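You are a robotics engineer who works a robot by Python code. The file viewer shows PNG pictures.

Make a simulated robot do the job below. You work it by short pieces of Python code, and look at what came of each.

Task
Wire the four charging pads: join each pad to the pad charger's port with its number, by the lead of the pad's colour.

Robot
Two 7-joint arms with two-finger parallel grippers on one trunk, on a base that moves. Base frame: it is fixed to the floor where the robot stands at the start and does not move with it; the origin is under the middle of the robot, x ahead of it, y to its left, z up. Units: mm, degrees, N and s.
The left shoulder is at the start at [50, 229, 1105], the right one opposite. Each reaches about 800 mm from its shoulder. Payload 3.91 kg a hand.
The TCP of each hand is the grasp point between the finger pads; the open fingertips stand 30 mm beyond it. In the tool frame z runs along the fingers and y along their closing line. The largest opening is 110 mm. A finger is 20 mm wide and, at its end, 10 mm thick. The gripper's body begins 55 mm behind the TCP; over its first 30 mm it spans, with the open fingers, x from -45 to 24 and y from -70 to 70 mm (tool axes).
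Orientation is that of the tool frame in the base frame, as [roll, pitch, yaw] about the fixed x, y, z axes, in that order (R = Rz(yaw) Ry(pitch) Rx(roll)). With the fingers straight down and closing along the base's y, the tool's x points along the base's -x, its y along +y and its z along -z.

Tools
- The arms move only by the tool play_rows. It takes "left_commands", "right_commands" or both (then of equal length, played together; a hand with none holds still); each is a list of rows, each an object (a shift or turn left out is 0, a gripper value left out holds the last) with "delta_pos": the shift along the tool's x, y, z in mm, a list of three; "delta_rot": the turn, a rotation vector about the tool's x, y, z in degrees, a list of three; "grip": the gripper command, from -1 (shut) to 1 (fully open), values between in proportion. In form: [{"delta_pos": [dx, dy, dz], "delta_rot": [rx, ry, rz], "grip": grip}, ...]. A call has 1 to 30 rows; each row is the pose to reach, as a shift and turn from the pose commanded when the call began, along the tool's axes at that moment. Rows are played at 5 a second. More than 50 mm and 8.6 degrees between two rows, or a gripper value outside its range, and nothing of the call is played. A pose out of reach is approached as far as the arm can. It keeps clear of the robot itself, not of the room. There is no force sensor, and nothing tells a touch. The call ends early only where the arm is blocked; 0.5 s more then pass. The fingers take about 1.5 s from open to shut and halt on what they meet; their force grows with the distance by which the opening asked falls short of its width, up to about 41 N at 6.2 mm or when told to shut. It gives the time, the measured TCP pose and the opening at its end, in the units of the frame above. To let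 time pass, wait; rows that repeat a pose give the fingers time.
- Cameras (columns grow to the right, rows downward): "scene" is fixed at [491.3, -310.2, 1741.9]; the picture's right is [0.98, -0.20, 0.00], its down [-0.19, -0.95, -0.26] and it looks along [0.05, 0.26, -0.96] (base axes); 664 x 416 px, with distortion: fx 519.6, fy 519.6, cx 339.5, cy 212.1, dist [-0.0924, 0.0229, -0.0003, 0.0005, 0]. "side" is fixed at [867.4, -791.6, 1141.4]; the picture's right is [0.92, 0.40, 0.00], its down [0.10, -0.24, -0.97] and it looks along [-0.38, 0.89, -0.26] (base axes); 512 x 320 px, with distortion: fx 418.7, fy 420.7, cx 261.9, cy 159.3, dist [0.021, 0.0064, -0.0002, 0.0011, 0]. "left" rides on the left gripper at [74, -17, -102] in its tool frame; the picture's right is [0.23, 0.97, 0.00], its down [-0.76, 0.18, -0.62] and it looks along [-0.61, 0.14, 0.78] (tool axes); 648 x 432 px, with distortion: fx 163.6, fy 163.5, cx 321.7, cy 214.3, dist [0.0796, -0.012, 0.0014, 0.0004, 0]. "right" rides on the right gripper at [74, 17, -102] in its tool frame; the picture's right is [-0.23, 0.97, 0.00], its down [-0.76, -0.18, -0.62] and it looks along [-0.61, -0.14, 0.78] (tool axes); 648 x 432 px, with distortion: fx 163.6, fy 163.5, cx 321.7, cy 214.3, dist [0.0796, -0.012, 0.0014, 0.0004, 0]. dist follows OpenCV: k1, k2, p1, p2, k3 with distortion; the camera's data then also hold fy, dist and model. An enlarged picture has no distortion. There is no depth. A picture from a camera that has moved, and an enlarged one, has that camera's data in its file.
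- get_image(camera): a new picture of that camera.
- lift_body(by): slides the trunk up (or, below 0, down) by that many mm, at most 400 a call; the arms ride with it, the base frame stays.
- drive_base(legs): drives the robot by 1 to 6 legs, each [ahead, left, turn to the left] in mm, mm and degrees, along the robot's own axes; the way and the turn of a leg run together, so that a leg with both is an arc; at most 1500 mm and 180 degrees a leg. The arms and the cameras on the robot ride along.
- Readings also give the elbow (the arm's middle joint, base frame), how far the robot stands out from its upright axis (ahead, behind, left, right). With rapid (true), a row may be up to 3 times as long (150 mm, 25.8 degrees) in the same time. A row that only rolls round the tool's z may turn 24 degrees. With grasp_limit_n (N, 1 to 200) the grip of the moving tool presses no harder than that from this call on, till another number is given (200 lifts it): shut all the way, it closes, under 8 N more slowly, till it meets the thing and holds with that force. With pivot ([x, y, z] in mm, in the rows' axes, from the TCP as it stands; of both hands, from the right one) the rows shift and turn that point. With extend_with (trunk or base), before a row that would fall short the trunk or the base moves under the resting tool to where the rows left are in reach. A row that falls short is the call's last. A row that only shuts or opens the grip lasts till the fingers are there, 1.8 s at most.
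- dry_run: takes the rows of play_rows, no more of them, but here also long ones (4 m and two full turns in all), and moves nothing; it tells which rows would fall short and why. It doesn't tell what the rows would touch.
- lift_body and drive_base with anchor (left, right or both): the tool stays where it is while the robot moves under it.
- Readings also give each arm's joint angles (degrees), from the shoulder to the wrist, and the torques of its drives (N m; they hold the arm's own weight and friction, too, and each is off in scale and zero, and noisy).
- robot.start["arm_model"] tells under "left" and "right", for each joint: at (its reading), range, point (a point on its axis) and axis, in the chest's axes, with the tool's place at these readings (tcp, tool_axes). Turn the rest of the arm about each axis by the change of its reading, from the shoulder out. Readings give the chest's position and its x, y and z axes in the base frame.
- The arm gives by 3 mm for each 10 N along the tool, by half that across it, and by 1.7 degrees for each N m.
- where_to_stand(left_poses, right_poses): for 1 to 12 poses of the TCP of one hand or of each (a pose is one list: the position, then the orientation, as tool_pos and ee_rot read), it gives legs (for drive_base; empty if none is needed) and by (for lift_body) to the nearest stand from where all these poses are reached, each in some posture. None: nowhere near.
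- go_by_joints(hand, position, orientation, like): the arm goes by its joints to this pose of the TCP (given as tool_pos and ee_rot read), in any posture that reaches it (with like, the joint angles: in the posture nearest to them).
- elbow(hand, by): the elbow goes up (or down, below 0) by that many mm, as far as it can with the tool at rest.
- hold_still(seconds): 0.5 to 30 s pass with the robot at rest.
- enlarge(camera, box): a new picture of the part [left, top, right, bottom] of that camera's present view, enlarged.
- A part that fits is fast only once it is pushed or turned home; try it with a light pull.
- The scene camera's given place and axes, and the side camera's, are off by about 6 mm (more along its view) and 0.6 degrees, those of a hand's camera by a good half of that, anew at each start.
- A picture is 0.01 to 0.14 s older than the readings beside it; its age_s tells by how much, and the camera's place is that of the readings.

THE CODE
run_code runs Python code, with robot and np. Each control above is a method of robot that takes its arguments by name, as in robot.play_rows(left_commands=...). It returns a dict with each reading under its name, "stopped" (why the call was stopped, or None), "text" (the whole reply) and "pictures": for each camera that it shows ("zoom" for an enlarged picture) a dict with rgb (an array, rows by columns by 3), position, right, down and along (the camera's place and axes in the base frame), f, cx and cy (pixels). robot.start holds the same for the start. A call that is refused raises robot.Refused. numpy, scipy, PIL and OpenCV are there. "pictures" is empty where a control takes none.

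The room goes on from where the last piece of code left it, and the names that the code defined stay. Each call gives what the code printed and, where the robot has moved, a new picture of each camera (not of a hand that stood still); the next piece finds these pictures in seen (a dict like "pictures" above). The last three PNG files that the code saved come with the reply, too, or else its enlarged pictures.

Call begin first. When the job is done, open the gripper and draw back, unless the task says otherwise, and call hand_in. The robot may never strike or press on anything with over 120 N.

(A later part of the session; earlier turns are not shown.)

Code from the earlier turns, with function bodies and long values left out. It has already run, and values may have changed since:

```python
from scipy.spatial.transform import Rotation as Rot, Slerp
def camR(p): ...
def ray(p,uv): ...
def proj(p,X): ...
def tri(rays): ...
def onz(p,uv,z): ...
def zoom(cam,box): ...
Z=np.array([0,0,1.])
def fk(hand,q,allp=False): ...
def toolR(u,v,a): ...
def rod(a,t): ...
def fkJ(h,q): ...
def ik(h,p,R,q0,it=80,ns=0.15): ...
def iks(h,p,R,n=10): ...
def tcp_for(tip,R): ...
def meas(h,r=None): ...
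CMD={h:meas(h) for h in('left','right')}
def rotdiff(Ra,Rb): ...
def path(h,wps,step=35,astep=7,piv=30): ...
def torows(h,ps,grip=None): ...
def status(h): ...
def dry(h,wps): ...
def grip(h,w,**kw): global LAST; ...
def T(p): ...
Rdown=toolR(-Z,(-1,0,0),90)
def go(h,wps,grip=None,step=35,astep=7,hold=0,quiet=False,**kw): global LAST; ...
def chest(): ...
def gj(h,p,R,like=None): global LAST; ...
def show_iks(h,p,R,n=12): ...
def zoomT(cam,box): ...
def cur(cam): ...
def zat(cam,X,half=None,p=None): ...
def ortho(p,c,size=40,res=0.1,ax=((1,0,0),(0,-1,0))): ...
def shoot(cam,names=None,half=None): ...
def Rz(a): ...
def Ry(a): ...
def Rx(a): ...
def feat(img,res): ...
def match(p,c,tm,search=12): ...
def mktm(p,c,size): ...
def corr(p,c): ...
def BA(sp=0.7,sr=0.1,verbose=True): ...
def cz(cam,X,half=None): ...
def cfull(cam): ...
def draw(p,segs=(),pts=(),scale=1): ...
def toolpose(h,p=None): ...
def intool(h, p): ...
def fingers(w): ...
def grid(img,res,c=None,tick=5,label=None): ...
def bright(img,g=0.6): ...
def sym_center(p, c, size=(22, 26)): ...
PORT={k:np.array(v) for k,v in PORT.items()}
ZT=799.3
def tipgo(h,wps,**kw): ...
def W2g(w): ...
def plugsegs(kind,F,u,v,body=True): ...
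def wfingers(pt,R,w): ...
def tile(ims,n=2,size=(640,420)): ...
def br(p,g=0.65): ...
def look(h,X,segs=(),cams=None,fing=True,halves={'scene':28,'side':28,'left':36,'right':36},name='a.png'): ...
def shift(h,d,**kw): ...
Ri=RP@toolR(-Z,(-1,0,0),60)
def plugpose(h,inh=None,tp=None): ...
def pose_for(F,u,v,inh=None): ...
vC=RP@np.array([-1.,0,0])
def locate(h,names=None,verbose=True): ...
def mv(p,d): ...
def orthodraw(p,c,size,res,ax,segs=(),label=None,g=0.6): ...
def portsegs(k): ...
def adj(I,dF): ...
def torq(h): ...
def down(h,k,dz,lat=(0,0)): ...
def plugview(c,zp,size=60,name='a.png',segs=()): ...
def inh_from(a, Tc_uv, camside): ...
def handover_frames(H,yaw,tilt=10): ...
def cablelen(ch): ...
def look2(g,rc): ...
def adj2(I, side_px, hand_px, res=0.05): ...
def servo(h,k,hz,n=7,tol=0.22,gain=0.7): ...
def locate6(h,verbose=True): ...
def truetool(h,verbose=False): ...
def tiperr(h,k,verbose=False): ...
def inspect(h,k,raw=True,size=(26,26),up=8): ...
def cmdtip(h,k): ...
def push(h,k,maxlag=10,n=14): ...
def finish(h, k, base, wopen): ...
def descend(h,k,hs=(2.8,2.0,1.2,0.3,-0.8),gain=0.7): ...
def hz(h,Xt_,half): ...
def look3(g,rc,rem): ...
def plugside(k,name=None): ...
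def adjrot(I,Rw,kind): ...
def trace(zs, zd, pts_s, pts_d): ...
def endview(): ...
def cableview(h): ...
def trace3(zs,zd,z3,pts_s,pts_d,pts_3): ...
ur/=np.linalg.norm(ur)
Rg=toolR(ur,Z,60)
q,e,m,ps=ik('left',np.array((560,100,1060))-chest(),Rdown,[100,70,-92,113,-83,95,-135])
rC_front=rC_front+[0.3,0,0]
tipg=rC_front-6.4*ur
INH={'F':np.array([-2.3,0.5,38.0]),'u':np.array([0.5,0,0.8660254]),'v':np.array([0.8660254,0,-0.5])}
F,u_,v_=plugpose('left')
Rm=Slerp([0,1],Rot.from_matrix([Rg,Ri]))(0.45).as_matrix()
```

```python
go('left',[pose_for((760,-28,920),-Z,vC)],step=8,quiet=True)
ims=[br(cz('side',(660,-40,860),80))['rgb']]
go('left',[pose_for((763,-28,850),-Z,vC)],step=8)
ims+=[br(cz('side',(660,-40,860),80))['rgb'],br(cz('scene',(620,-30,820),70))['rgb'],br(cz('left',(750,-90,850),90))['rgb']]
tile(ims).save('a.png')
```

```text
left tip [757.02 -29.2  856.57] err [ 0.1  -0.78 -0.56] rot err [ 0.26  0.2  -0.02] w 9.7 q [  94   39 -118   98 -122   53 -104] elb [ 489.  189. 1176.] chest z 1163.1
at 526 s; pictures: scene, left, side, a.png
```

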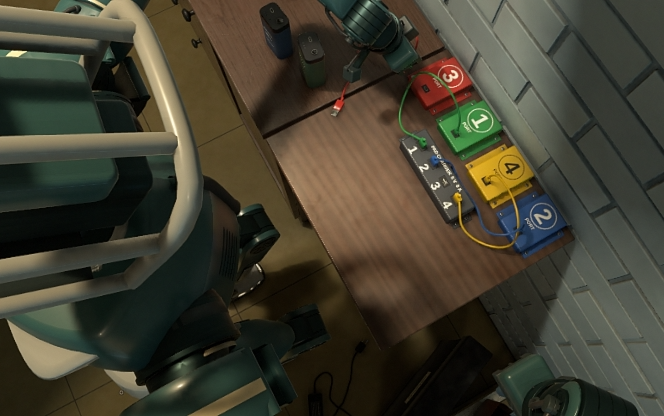

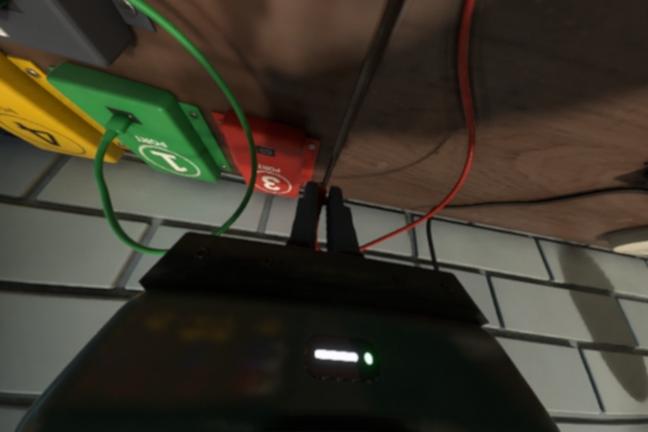

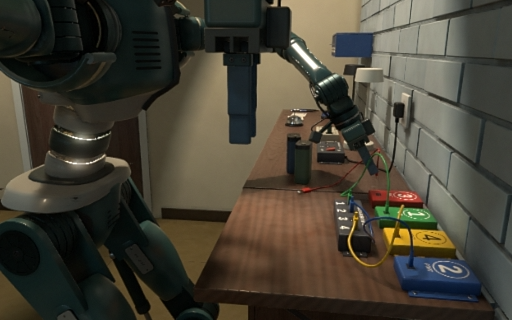

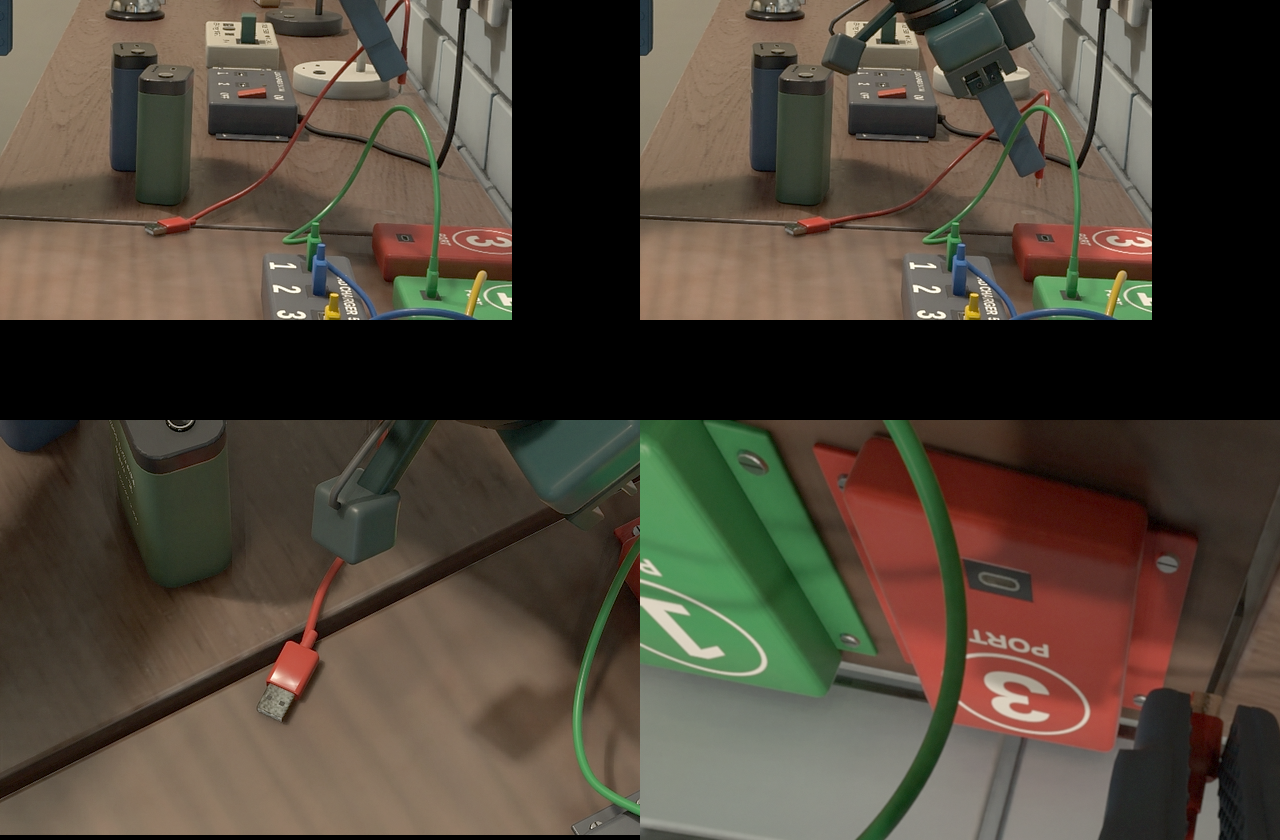

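```python
import inspect as _ins
from PIL import Image
a=robot.get_image(camera='scene')['pictures']['scene']['rgb']
b=robot.get_image(camera='side')['pictures']['side']['rgb']
c=robot.get_image(camera='left')['pictures']['left']['rgb']
Image.fromarray(a).resize((1328,832)).save('a.png');Image.fromarray(b).resize((1024,640)).save('b.png');Image.fromarray(c).resize((1296,864)).save('c.png')
print(plugpose('left'))
```

```text
(array([764.29, -29.3 , 849.14]), array([-0.  ,  0.01, -1.  ]), array([-1., -0.,  0.]))
at 526 s; pictures: a.png, b.png, c.png
```

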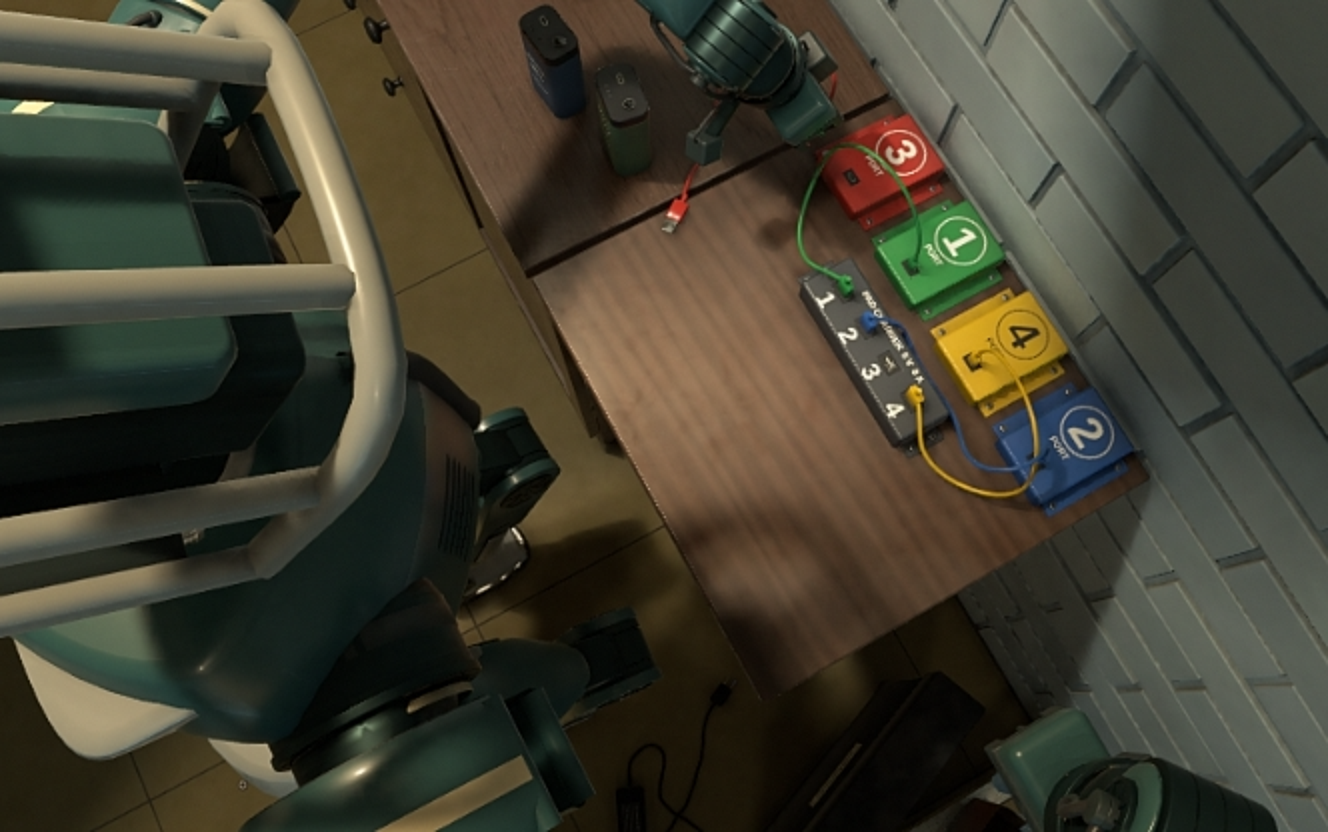

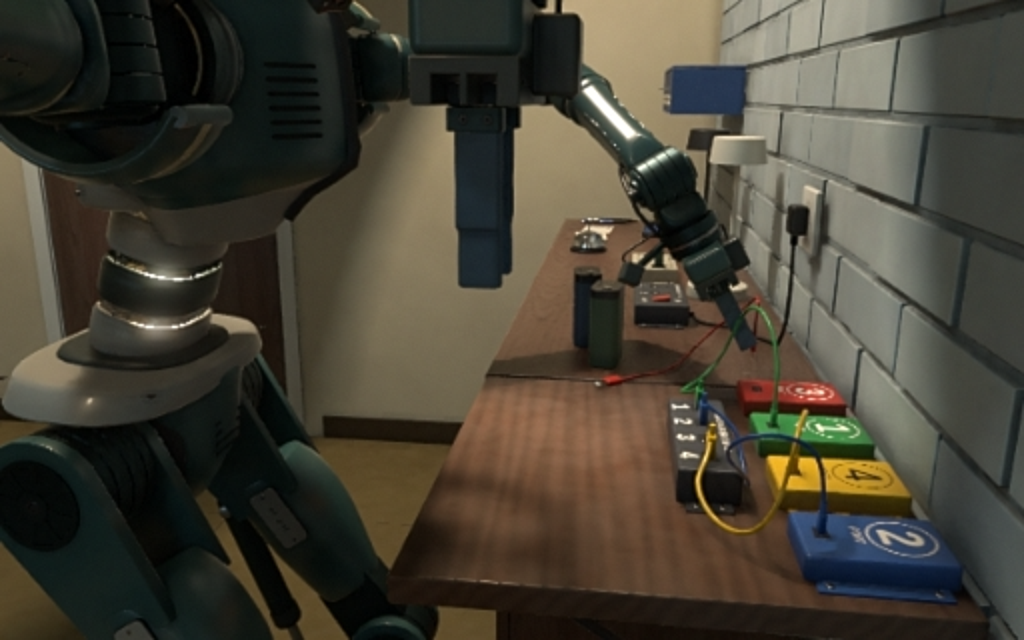

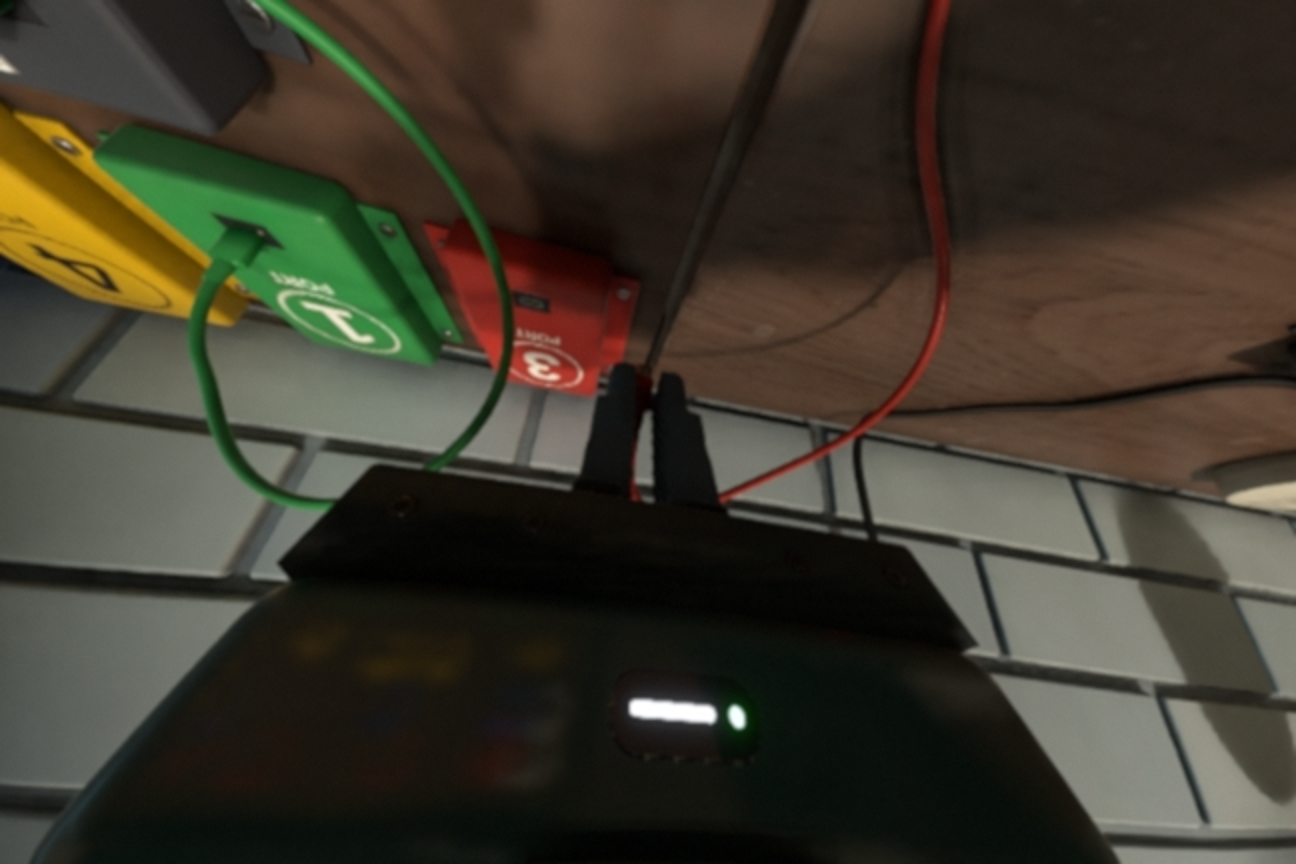

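```python
P=np.array(PORT['Cr'])
go('left',[pose_for(P+[0,0,28],-Z,vC)],step=7)
a=robot.get_image(camera='scene')['pictures']['scene']['rgb']
c=robot.get_image(camera='left')['pictures']['left']['rgb']
s=cz('side',np.array([740,-100,870.]),90)
Image.fromarray(s['rgb']).save('b.png');Image.fromarray(c).resize((1296,864)).save('c.png')
s=cz('scene',np.array([740,-100,850.]),110)
Image.fromarray(s['rgb']).save('a.png')
print(plugpose('left'))
```

```text
left tip [756.98 -87.8  858.27] err [ 0.21 -0.68  1.79] rot err [ 0.26  0.2  -0.02] w 9.7 q [  94   30 -117   96 -122   56  -98] elb [ 512.  149. 1178.] chest z 1162.9
(array([763.67, -88.58, 850.08]), array([-0.,  0., -1.]), array([-1., -0.,  0.]))
at 528 s; pictures: scene, left, side, b.png, c.png, a.png
```

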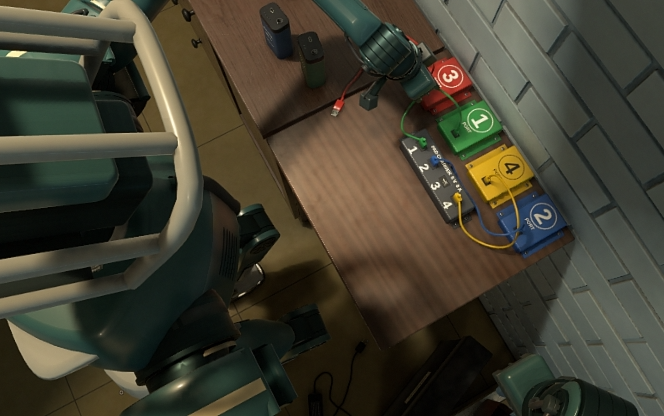

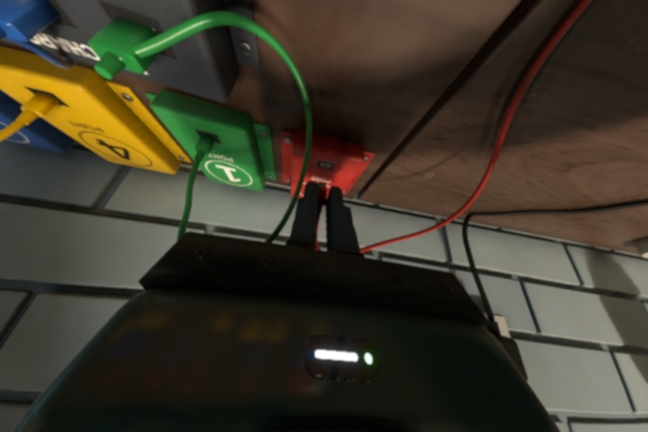

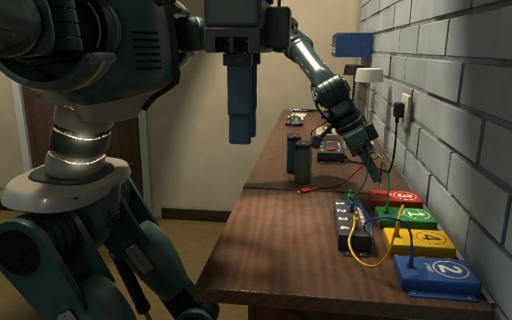

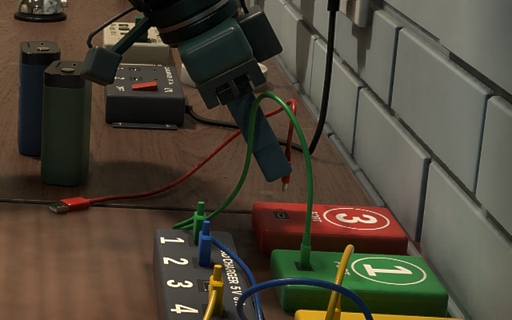

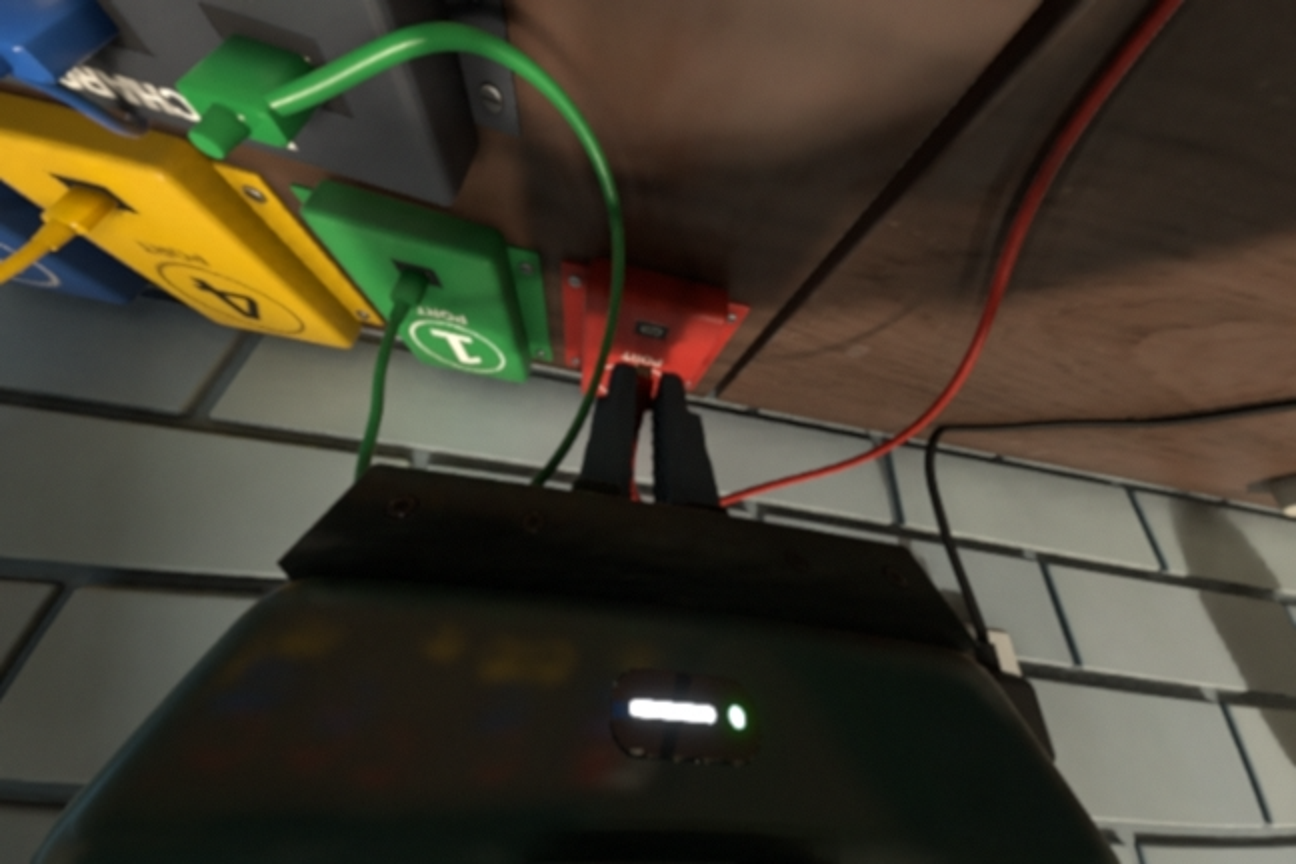

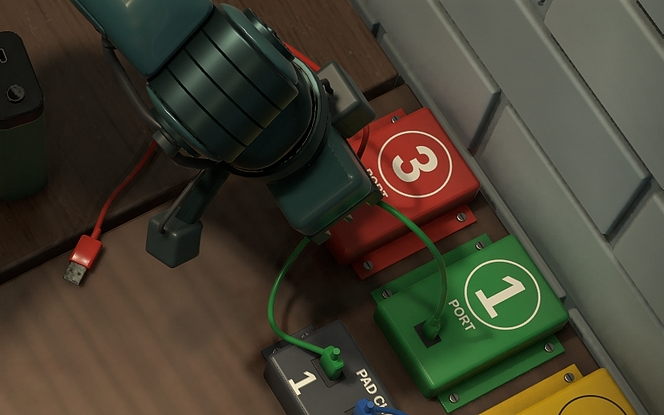

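```python
go('left',[pose_for(P+[0,0,12],-Z,vC)],step=6,hold=1)
I=inspect('left','Cr')
```

```text
left tip [756.5  -87.66 840.27] err [-0.27 -0.54 -0.21] rot err [ 0.26  0.2  -0.02] w 9.7 q [  92   29 -118   94 -124   55  -97] elb [ 515.  144. 1165.] chest z 1162.9
loc [ 1.02 -0.32 -0.01  0.01 -0.01  0.04] [('Pg', 0.02), ('Py', 0.01), ('Cr', 0.09), ('Ng', 0.07), ('Ny', 0.04), ('T3', 0.01)]
model tip - port [ 1.14 -0.21  4.45] u [-0.002, 0.005, -1.0] v [-1.0, -0.004, 0.002]
at 529 s; pictures: scene, left, side, a.png
```

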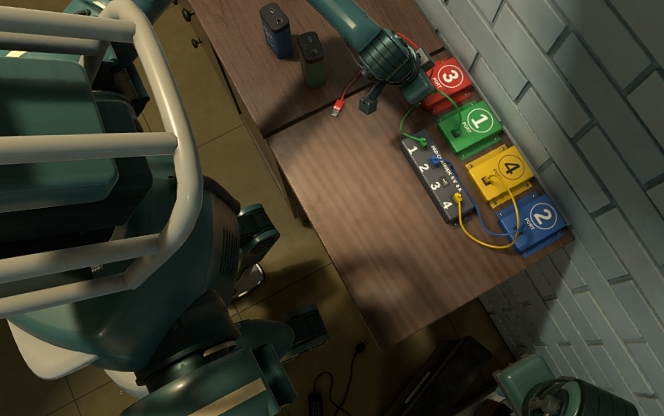

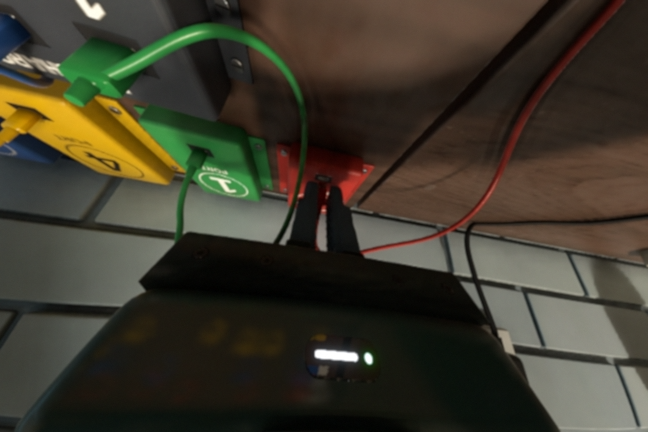

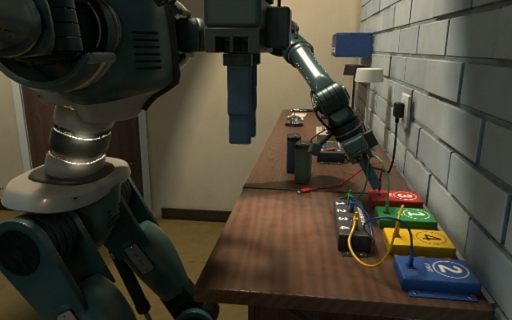

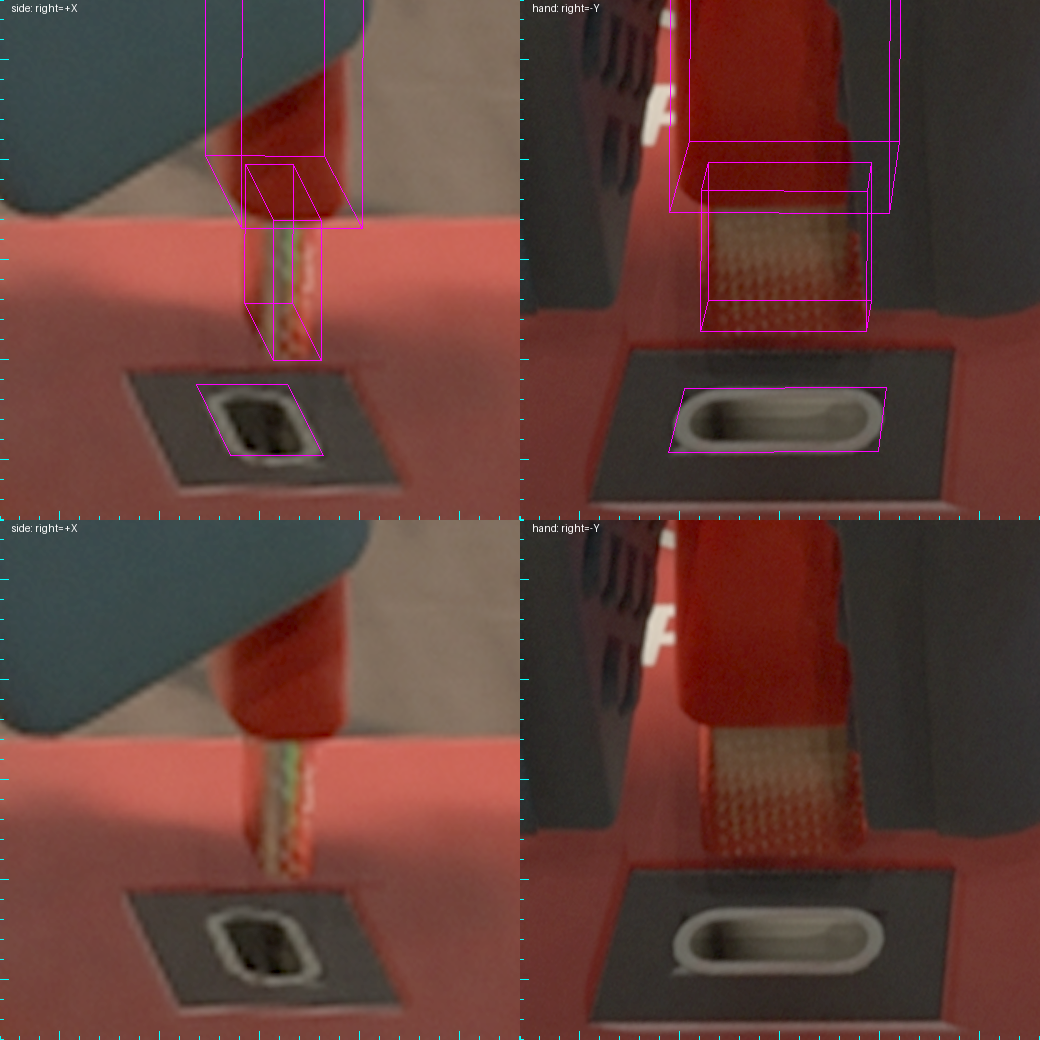

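```python
adj2(I,(-7,0),(-1,3))
descend('left','Cr')
I=inspect('left','Cr')
```

```text
dF [-0.33 -0.    0.03] resid [ 0.02 -0.03  0.01  0.03]
[ 0.81 -0.21  4.48] [12.99  1.14  4.71 -0.34 -0.53 -0.18  0.03]
tip [0.87 0.07 1.52] cmd tip [-0.9   0.15  3.35] diff [ 1.77 -0.08 -1.83] rot [ 0.25  0.14 -0.06] tq [13.57  0.71  4.34 -0.04 -0.5  -0.03  0.04] w 9.7
tip [-0.08  0.47  1.52] cmd tip [-1.5   0.1   3.05] diff [ 1.43  0.38 -1.53] rot [ 0.24  0.14 -0.12] tq [14.04  0.88  4.64 -0.29 -0.48 -0.03  0.01] w 9.7
tip [ 0.46 -0.74  1.7 ] cmd tip [-1.45 -0.24  2.73] diff [ 1.91 -0.51 -1.03] rot [0.26 0.16 0.01] tq [13.21  0.73  4.66 -0.19 -0.5  -0.05  0.1 ] w 9.7
tip [-0.26  0.67  0.61] cmd tip [-1.77  0.28  1.33] diff [ 1.51  0.38 -0.71] rot [0.21 0.   0.02] tq [12.6   1.18  4.14  1.61  0.01  0.06  0.01] w 9.7
tip [-0.23  0.28 -0.13] cmd tip [-1.59 -0.18 -0.09] diff [ 1.36  0.46 -0.04] rot [ 0.3  -0.21  0.05] tq [11.    0.54  3.7   1.29  0.14 -0.11  0.03] w 9.7
loc [ 0.14  0.18 -0.1   0.09 -0.01  0.05] [('Pg', 0.03), ('Py', 0.01), ('Ng', 0.04), ('Ny', 0.04), ('T3', 0.03)]
model tip - port [-0.23  0.28 -0.13] u [0.002, 0.006, -1.0] v [-1.0, -0.005, -0.002]
at 533 s; pictures: scene, left, side, a.png
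```

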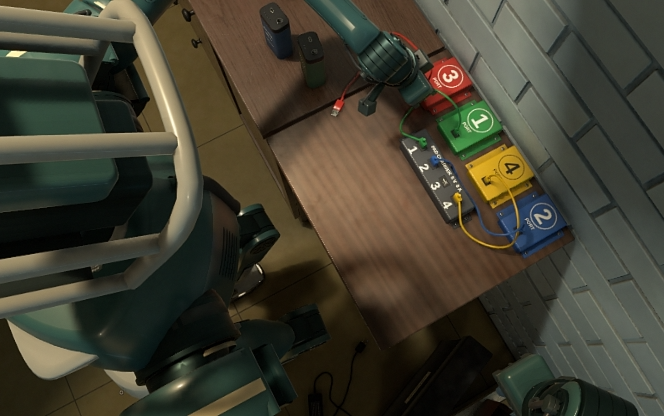

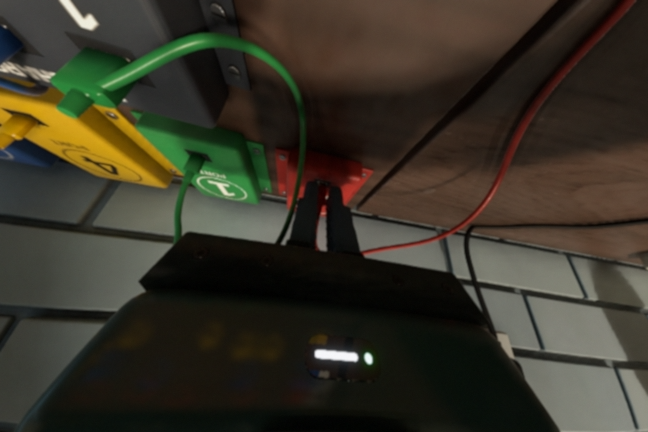

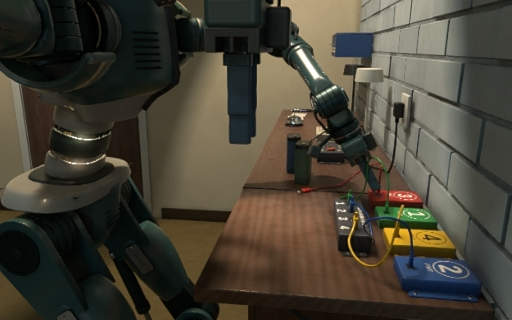

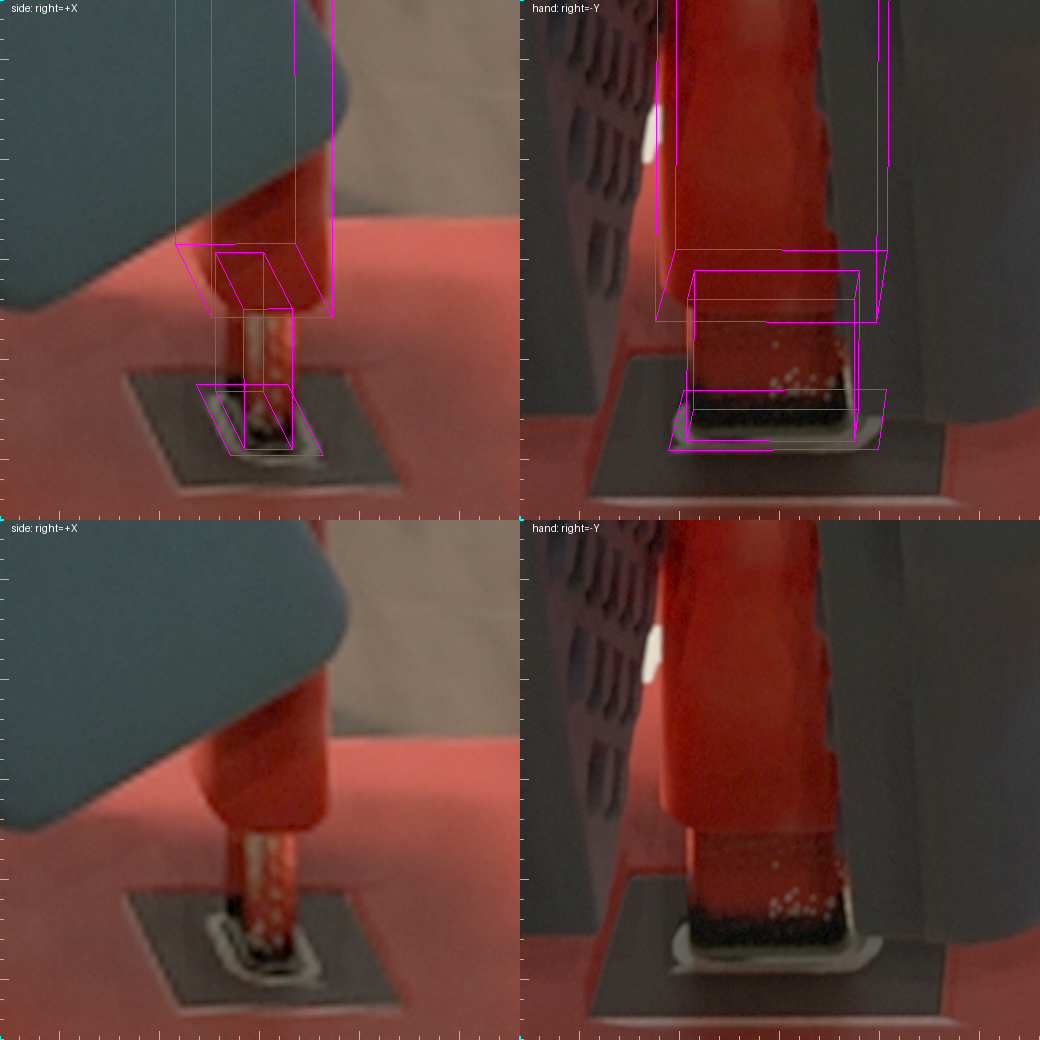

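```python
down('left','Cr',1.2,lat=(0.1,-0.3)) if False else None
push('left','Cr',8.5)
```

```text
tip [-0.19 -0.18 -1.22] cmd tip [-1.54 -0.18 -2.09] diff [ 1.35 -0.    0.87] rot [ 0.03 -0.38  0.09] tq [10.07 -0.03  3.02  1.37  0.29 -0.23  0.01] w 9.7
tip [-0.19 -0.44 -1.78] cmd tip [-1.49 -0.18 -4.09] diff [ 1.3  -0.26  2.31] rot [-0.05 -0.5   0.03] tq [ 9.78  0.78  2.66  0.81  0.25 -0.1   0.04] w 9.7
tip [-0.18 -0.54 -2.78] cmd tip [-1.44 -0.18 -6.09] diff [ 1.26 -0.35  3.31] rot [ 0.06 -0.82  0.15] tq [ 8.32 -0.04  1.84  1.31  0.62 -0.35  0.03] w 9.7
tip [-0.19 -0.6  -3.16] cmd tip [-1.39 -0.18 -8.09] diff [ 1.2  -0.42  4.92] rot [ 0.12 -0.86  0.2 ] tq [ 7.   -0.4   1.87  1.11  0.53 -0.53  0.06] w 9.7
tip [-0.16 -0.69 -3.97] cmd tip [ -1.34  -0.18 -10.09] diff [ 1.18 -0.51  6.12] rot [ 0.02 -0.87  0.22] tq [ 6.36 -0.39  0.99  1.28  0.71 -0.65  0.05] w 9.7
tip [-0.39 -0.56 -7.16] cmd tip [ -1.29  -0.18 -12.09] diff [ 0.9  -0.37  4.93] rot [ 0.02 -0.64  0.19] tq [ 7.32 -0.45  1.4   1.57  0.56 -0.44  0.11] w 9.7
tip [-0.37 -0.56 -7.26] cmd tip [ -1.24  -0.18 -14.09] diff [ 0.87 -0.38  6.82] rot [-0.03 -0.71  0.13] tq [ 6.99  0.07  1.02  0.71  0.62 -0.4   0.03] w 9.7
tip [-0.   -0.63 -7.55] cmd tip [ -1.19  -0.18 -16.09] diff [ 1.19 -0.45  8.54] rot [ 0.11 -0.94  0.2 ] tq [ 4.95 -1.12  0.51  1.14  0.72 -0.91  0.06] w 9.7
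at 542 s; pictures: scene, left, side, 3810_zoom.png, 3811_zoom.png, 3812_zoom.png
```

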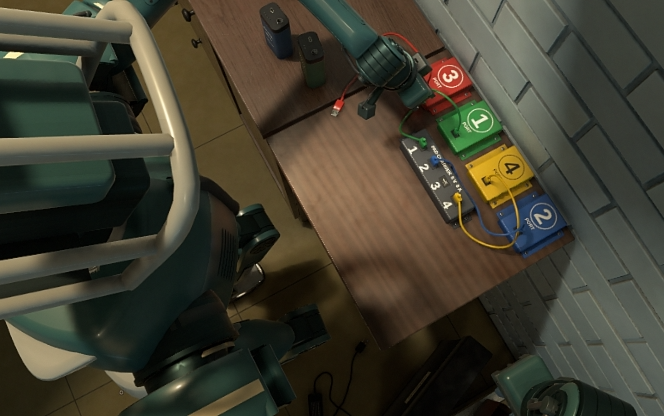

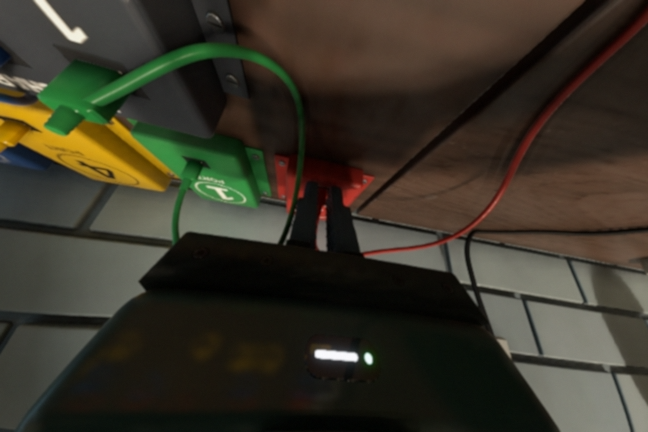

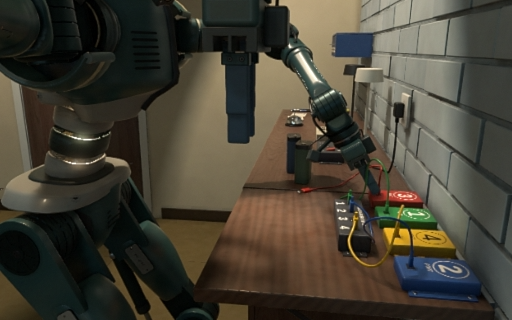

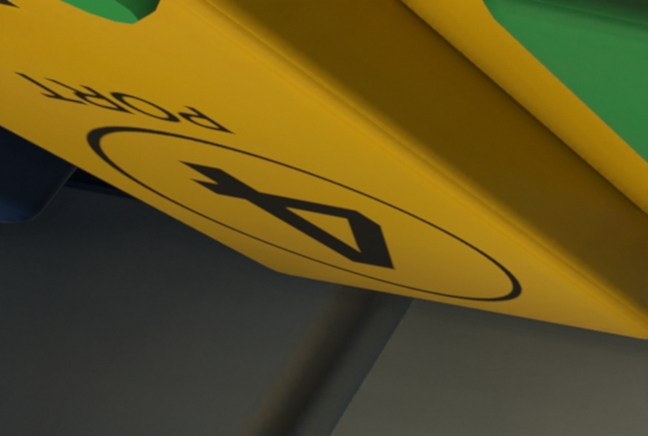

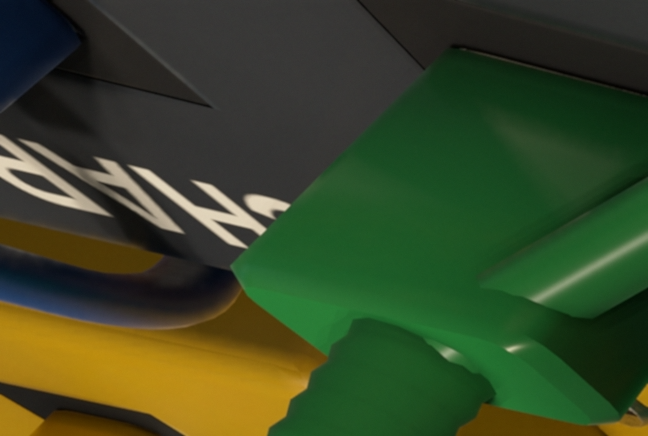

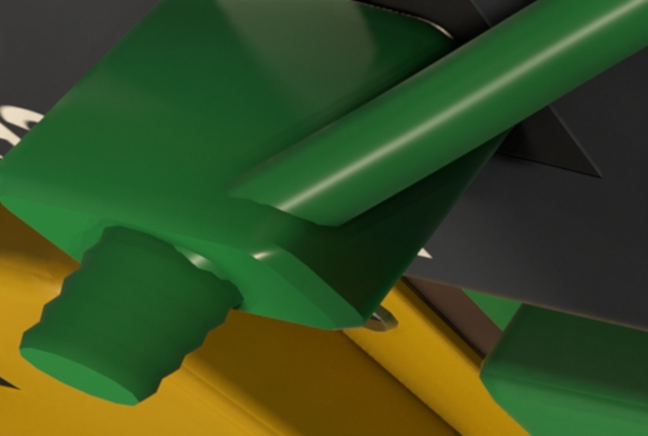

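```python
finish('left','Cr',-1.0,26)
```

```text
tip [-0.18 -0.64 -7.54] cmd tip [-1.49 -0.18 -6.55] diff [ 1.32 -0.46 -1.  ] rot [-0.07 -0.3   0.01] tq [11.68 -0.08  3.71  1.31  0.14 -0.14  0.01] w 9.7
tip [-0.24 -0.62 -7.46] cmd tip [-1.49 -0.18 -3.55] diff [ 1.25 -0.44 -3.92] rot [-0.08  0.01  0.03] tq [13.31  0.84  5.09  1.05 -0.07  0.01  0.04] w 9.7
tip [-0.16 -0.64 -7.47] cmd tip [ -1.19  -0.18 -12.05] diff [ 1.03 -0.46  4.57] rot [-0.15 -0.74  0.06] tq [ 7.75  0.4   1.17  0.68  0.52 -0.3   0.03] w 9.7
tip [-0.13 -0.67 -7.5 ] cmd tip [-1.49 -0.18 -6.75] diff [ 1.37 -0.48 -0.75] rot [-0.09 -0.24  0.01] tq [11.56 -0.02  3.76  1.    0.15 -0.09  0.04] w 9.7
left width 25.8 None
at 551 s; pictures: scene, left, side, 3880_zoom.png, 3881_zoom.png, 3882_zoom.png
```

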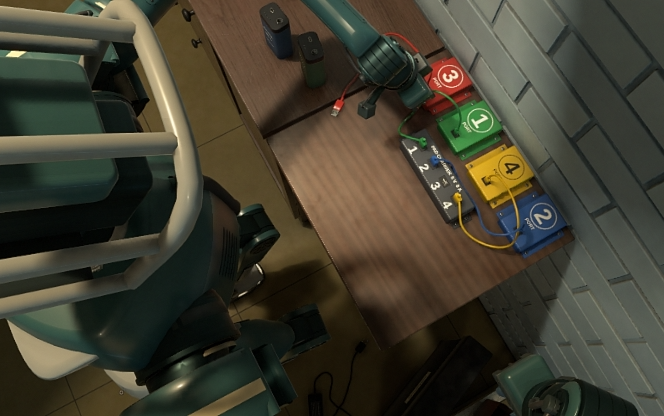

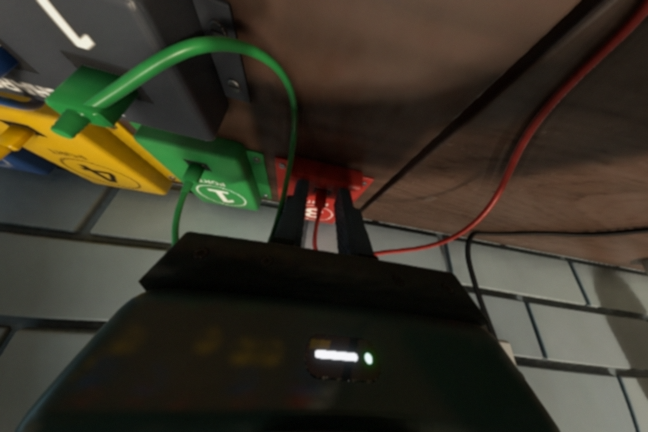

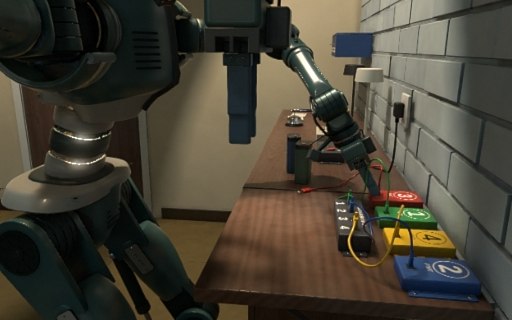

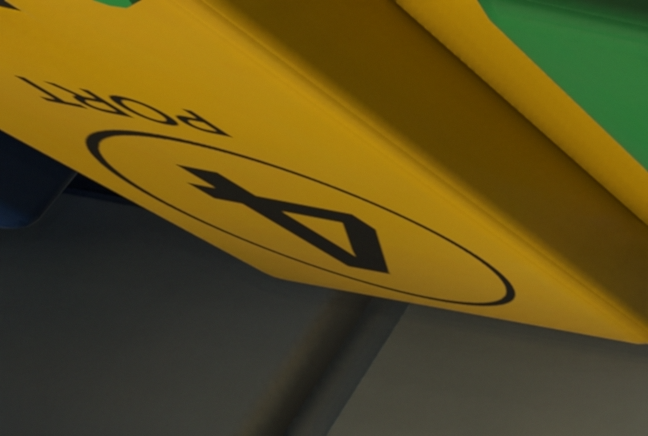

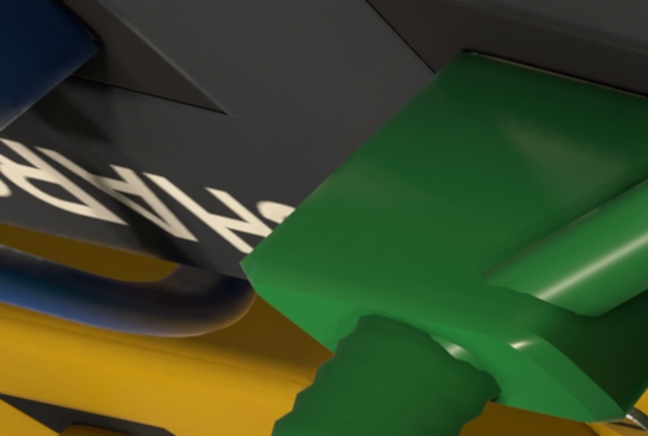

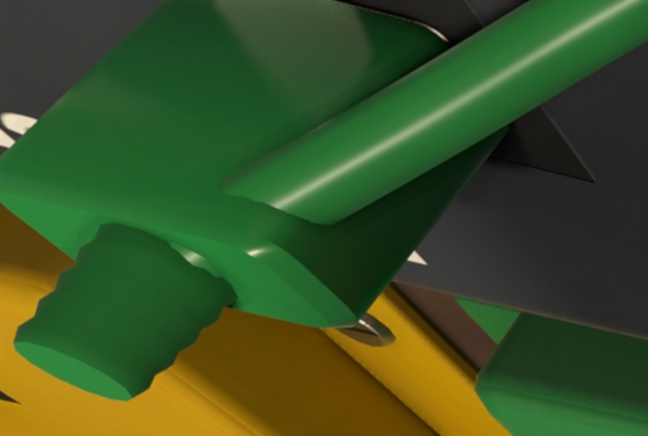

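```python
shift('left',(-20,0,25),step=10)
shift('left',(-45,0,70),step=15)
def pics(X=(690,-110,850),half=130,hand='left'):
    X=np.array(X,float)
    s=cz('scene',X,half); Image.fromarray(s['rgb']).resize((1328,832),Image.LANCZOS).save('a.png')
    s=cz('side',X,half*0.8); Image.fromarray(s['rgb']).resize((1024,640),Image.LANCZOS).save('b.png')
pics()
```

```text
left tip [734.81 -87.82 853.29] err [-0.84 -0.49 -0.43] rot err [0.17 0.1  0.03] w 25.8 q [  94   31 -117  101 -125   58  -94] elb [ 509.  158. 1174.] chest z 1163.7
left tip [689.36 -87.39 923.09] err [-1.29 -0.07 -0.63] rot err [0.17 0.1  0.03] w 25.8 q [ 102   37 -114  115 -120   67  -92] elb [ 491.  180. 1214.] chest z 1163.7
at 555 s; pictures: scene, left, side, a.png, b.png
```

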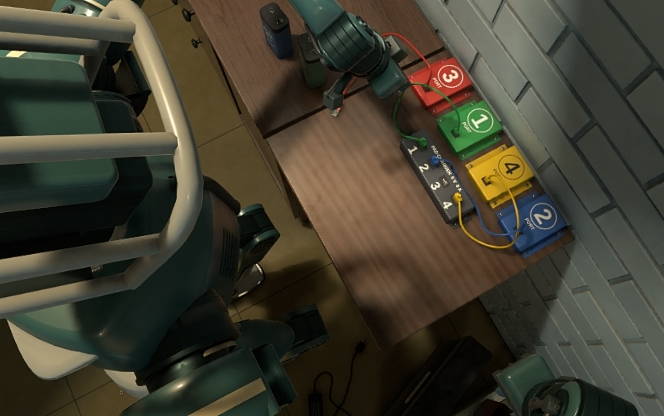

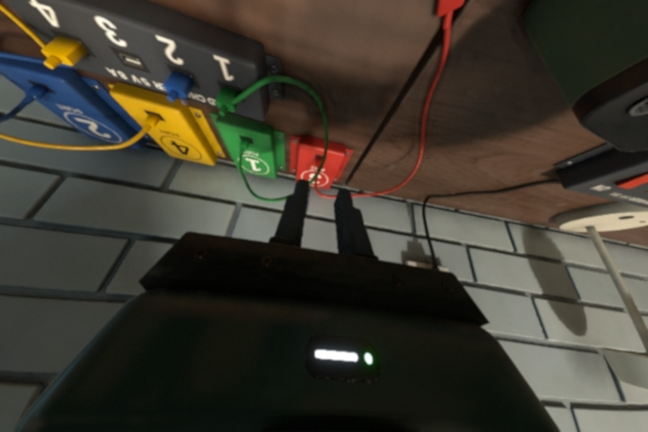

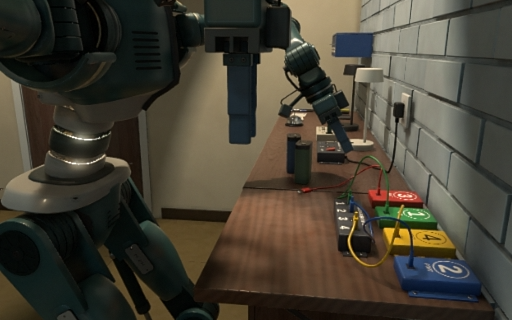

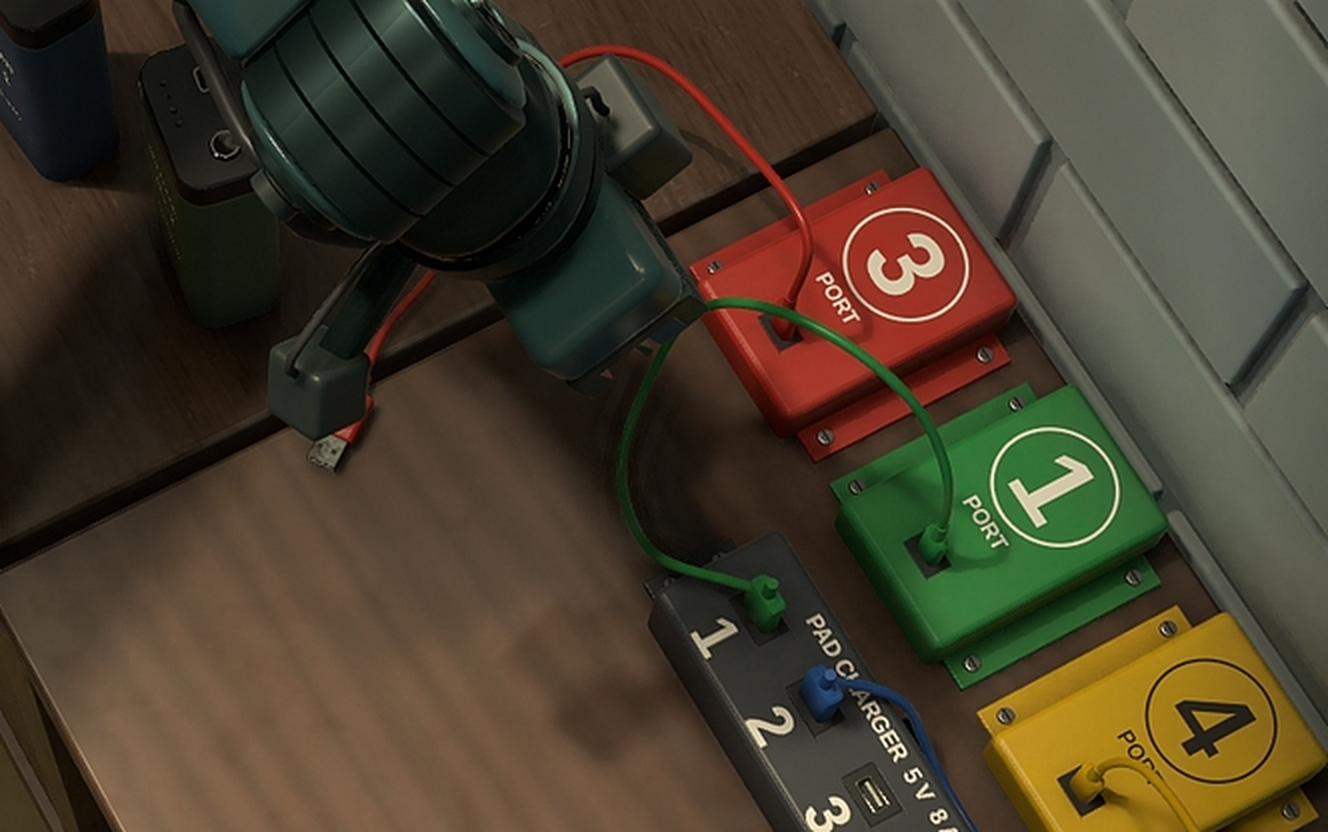

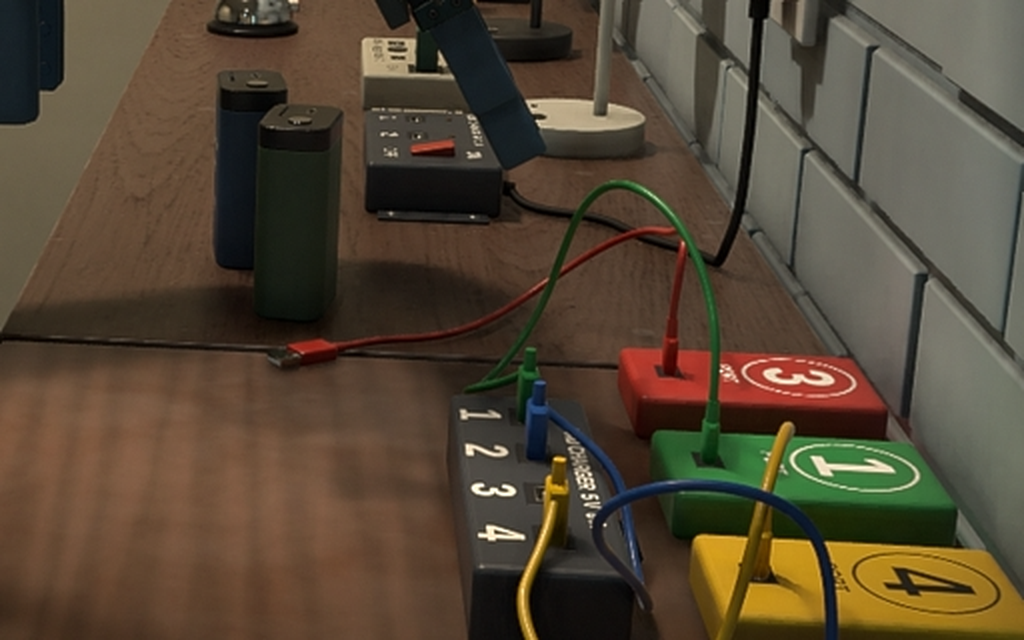

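```python
shift('left',(0,30,60),step=25)
print(CMD['left'])
plugview(np.array([592,-38.]),805.3)
s=cz('side',np.array([590,-38,803.]),22); Image.fromarray(s['rgb']).resize((1024,640),Image.LANCZOS).save('b.png')
```

```text
left tip [690.62 -57.1  983.79] err [-0.04  0.22  0.07] rot err [0.17 0.1  0.03] w 25.8 q [ 110   43 -112  117 -110   69 -101] elb [ 463.  212. 1240.] chest z 1163.3
(array([ 675.7 ,  -57.48, 1009.73]), array([[-0.87, -0.  ,  0.5 ],
       [-0.  ,  1.  ,  0.  ],
       [-0.5 , -0.  , -0.87]]))
at 556 s; pictures: scene, left, side, a.png, b.png
```

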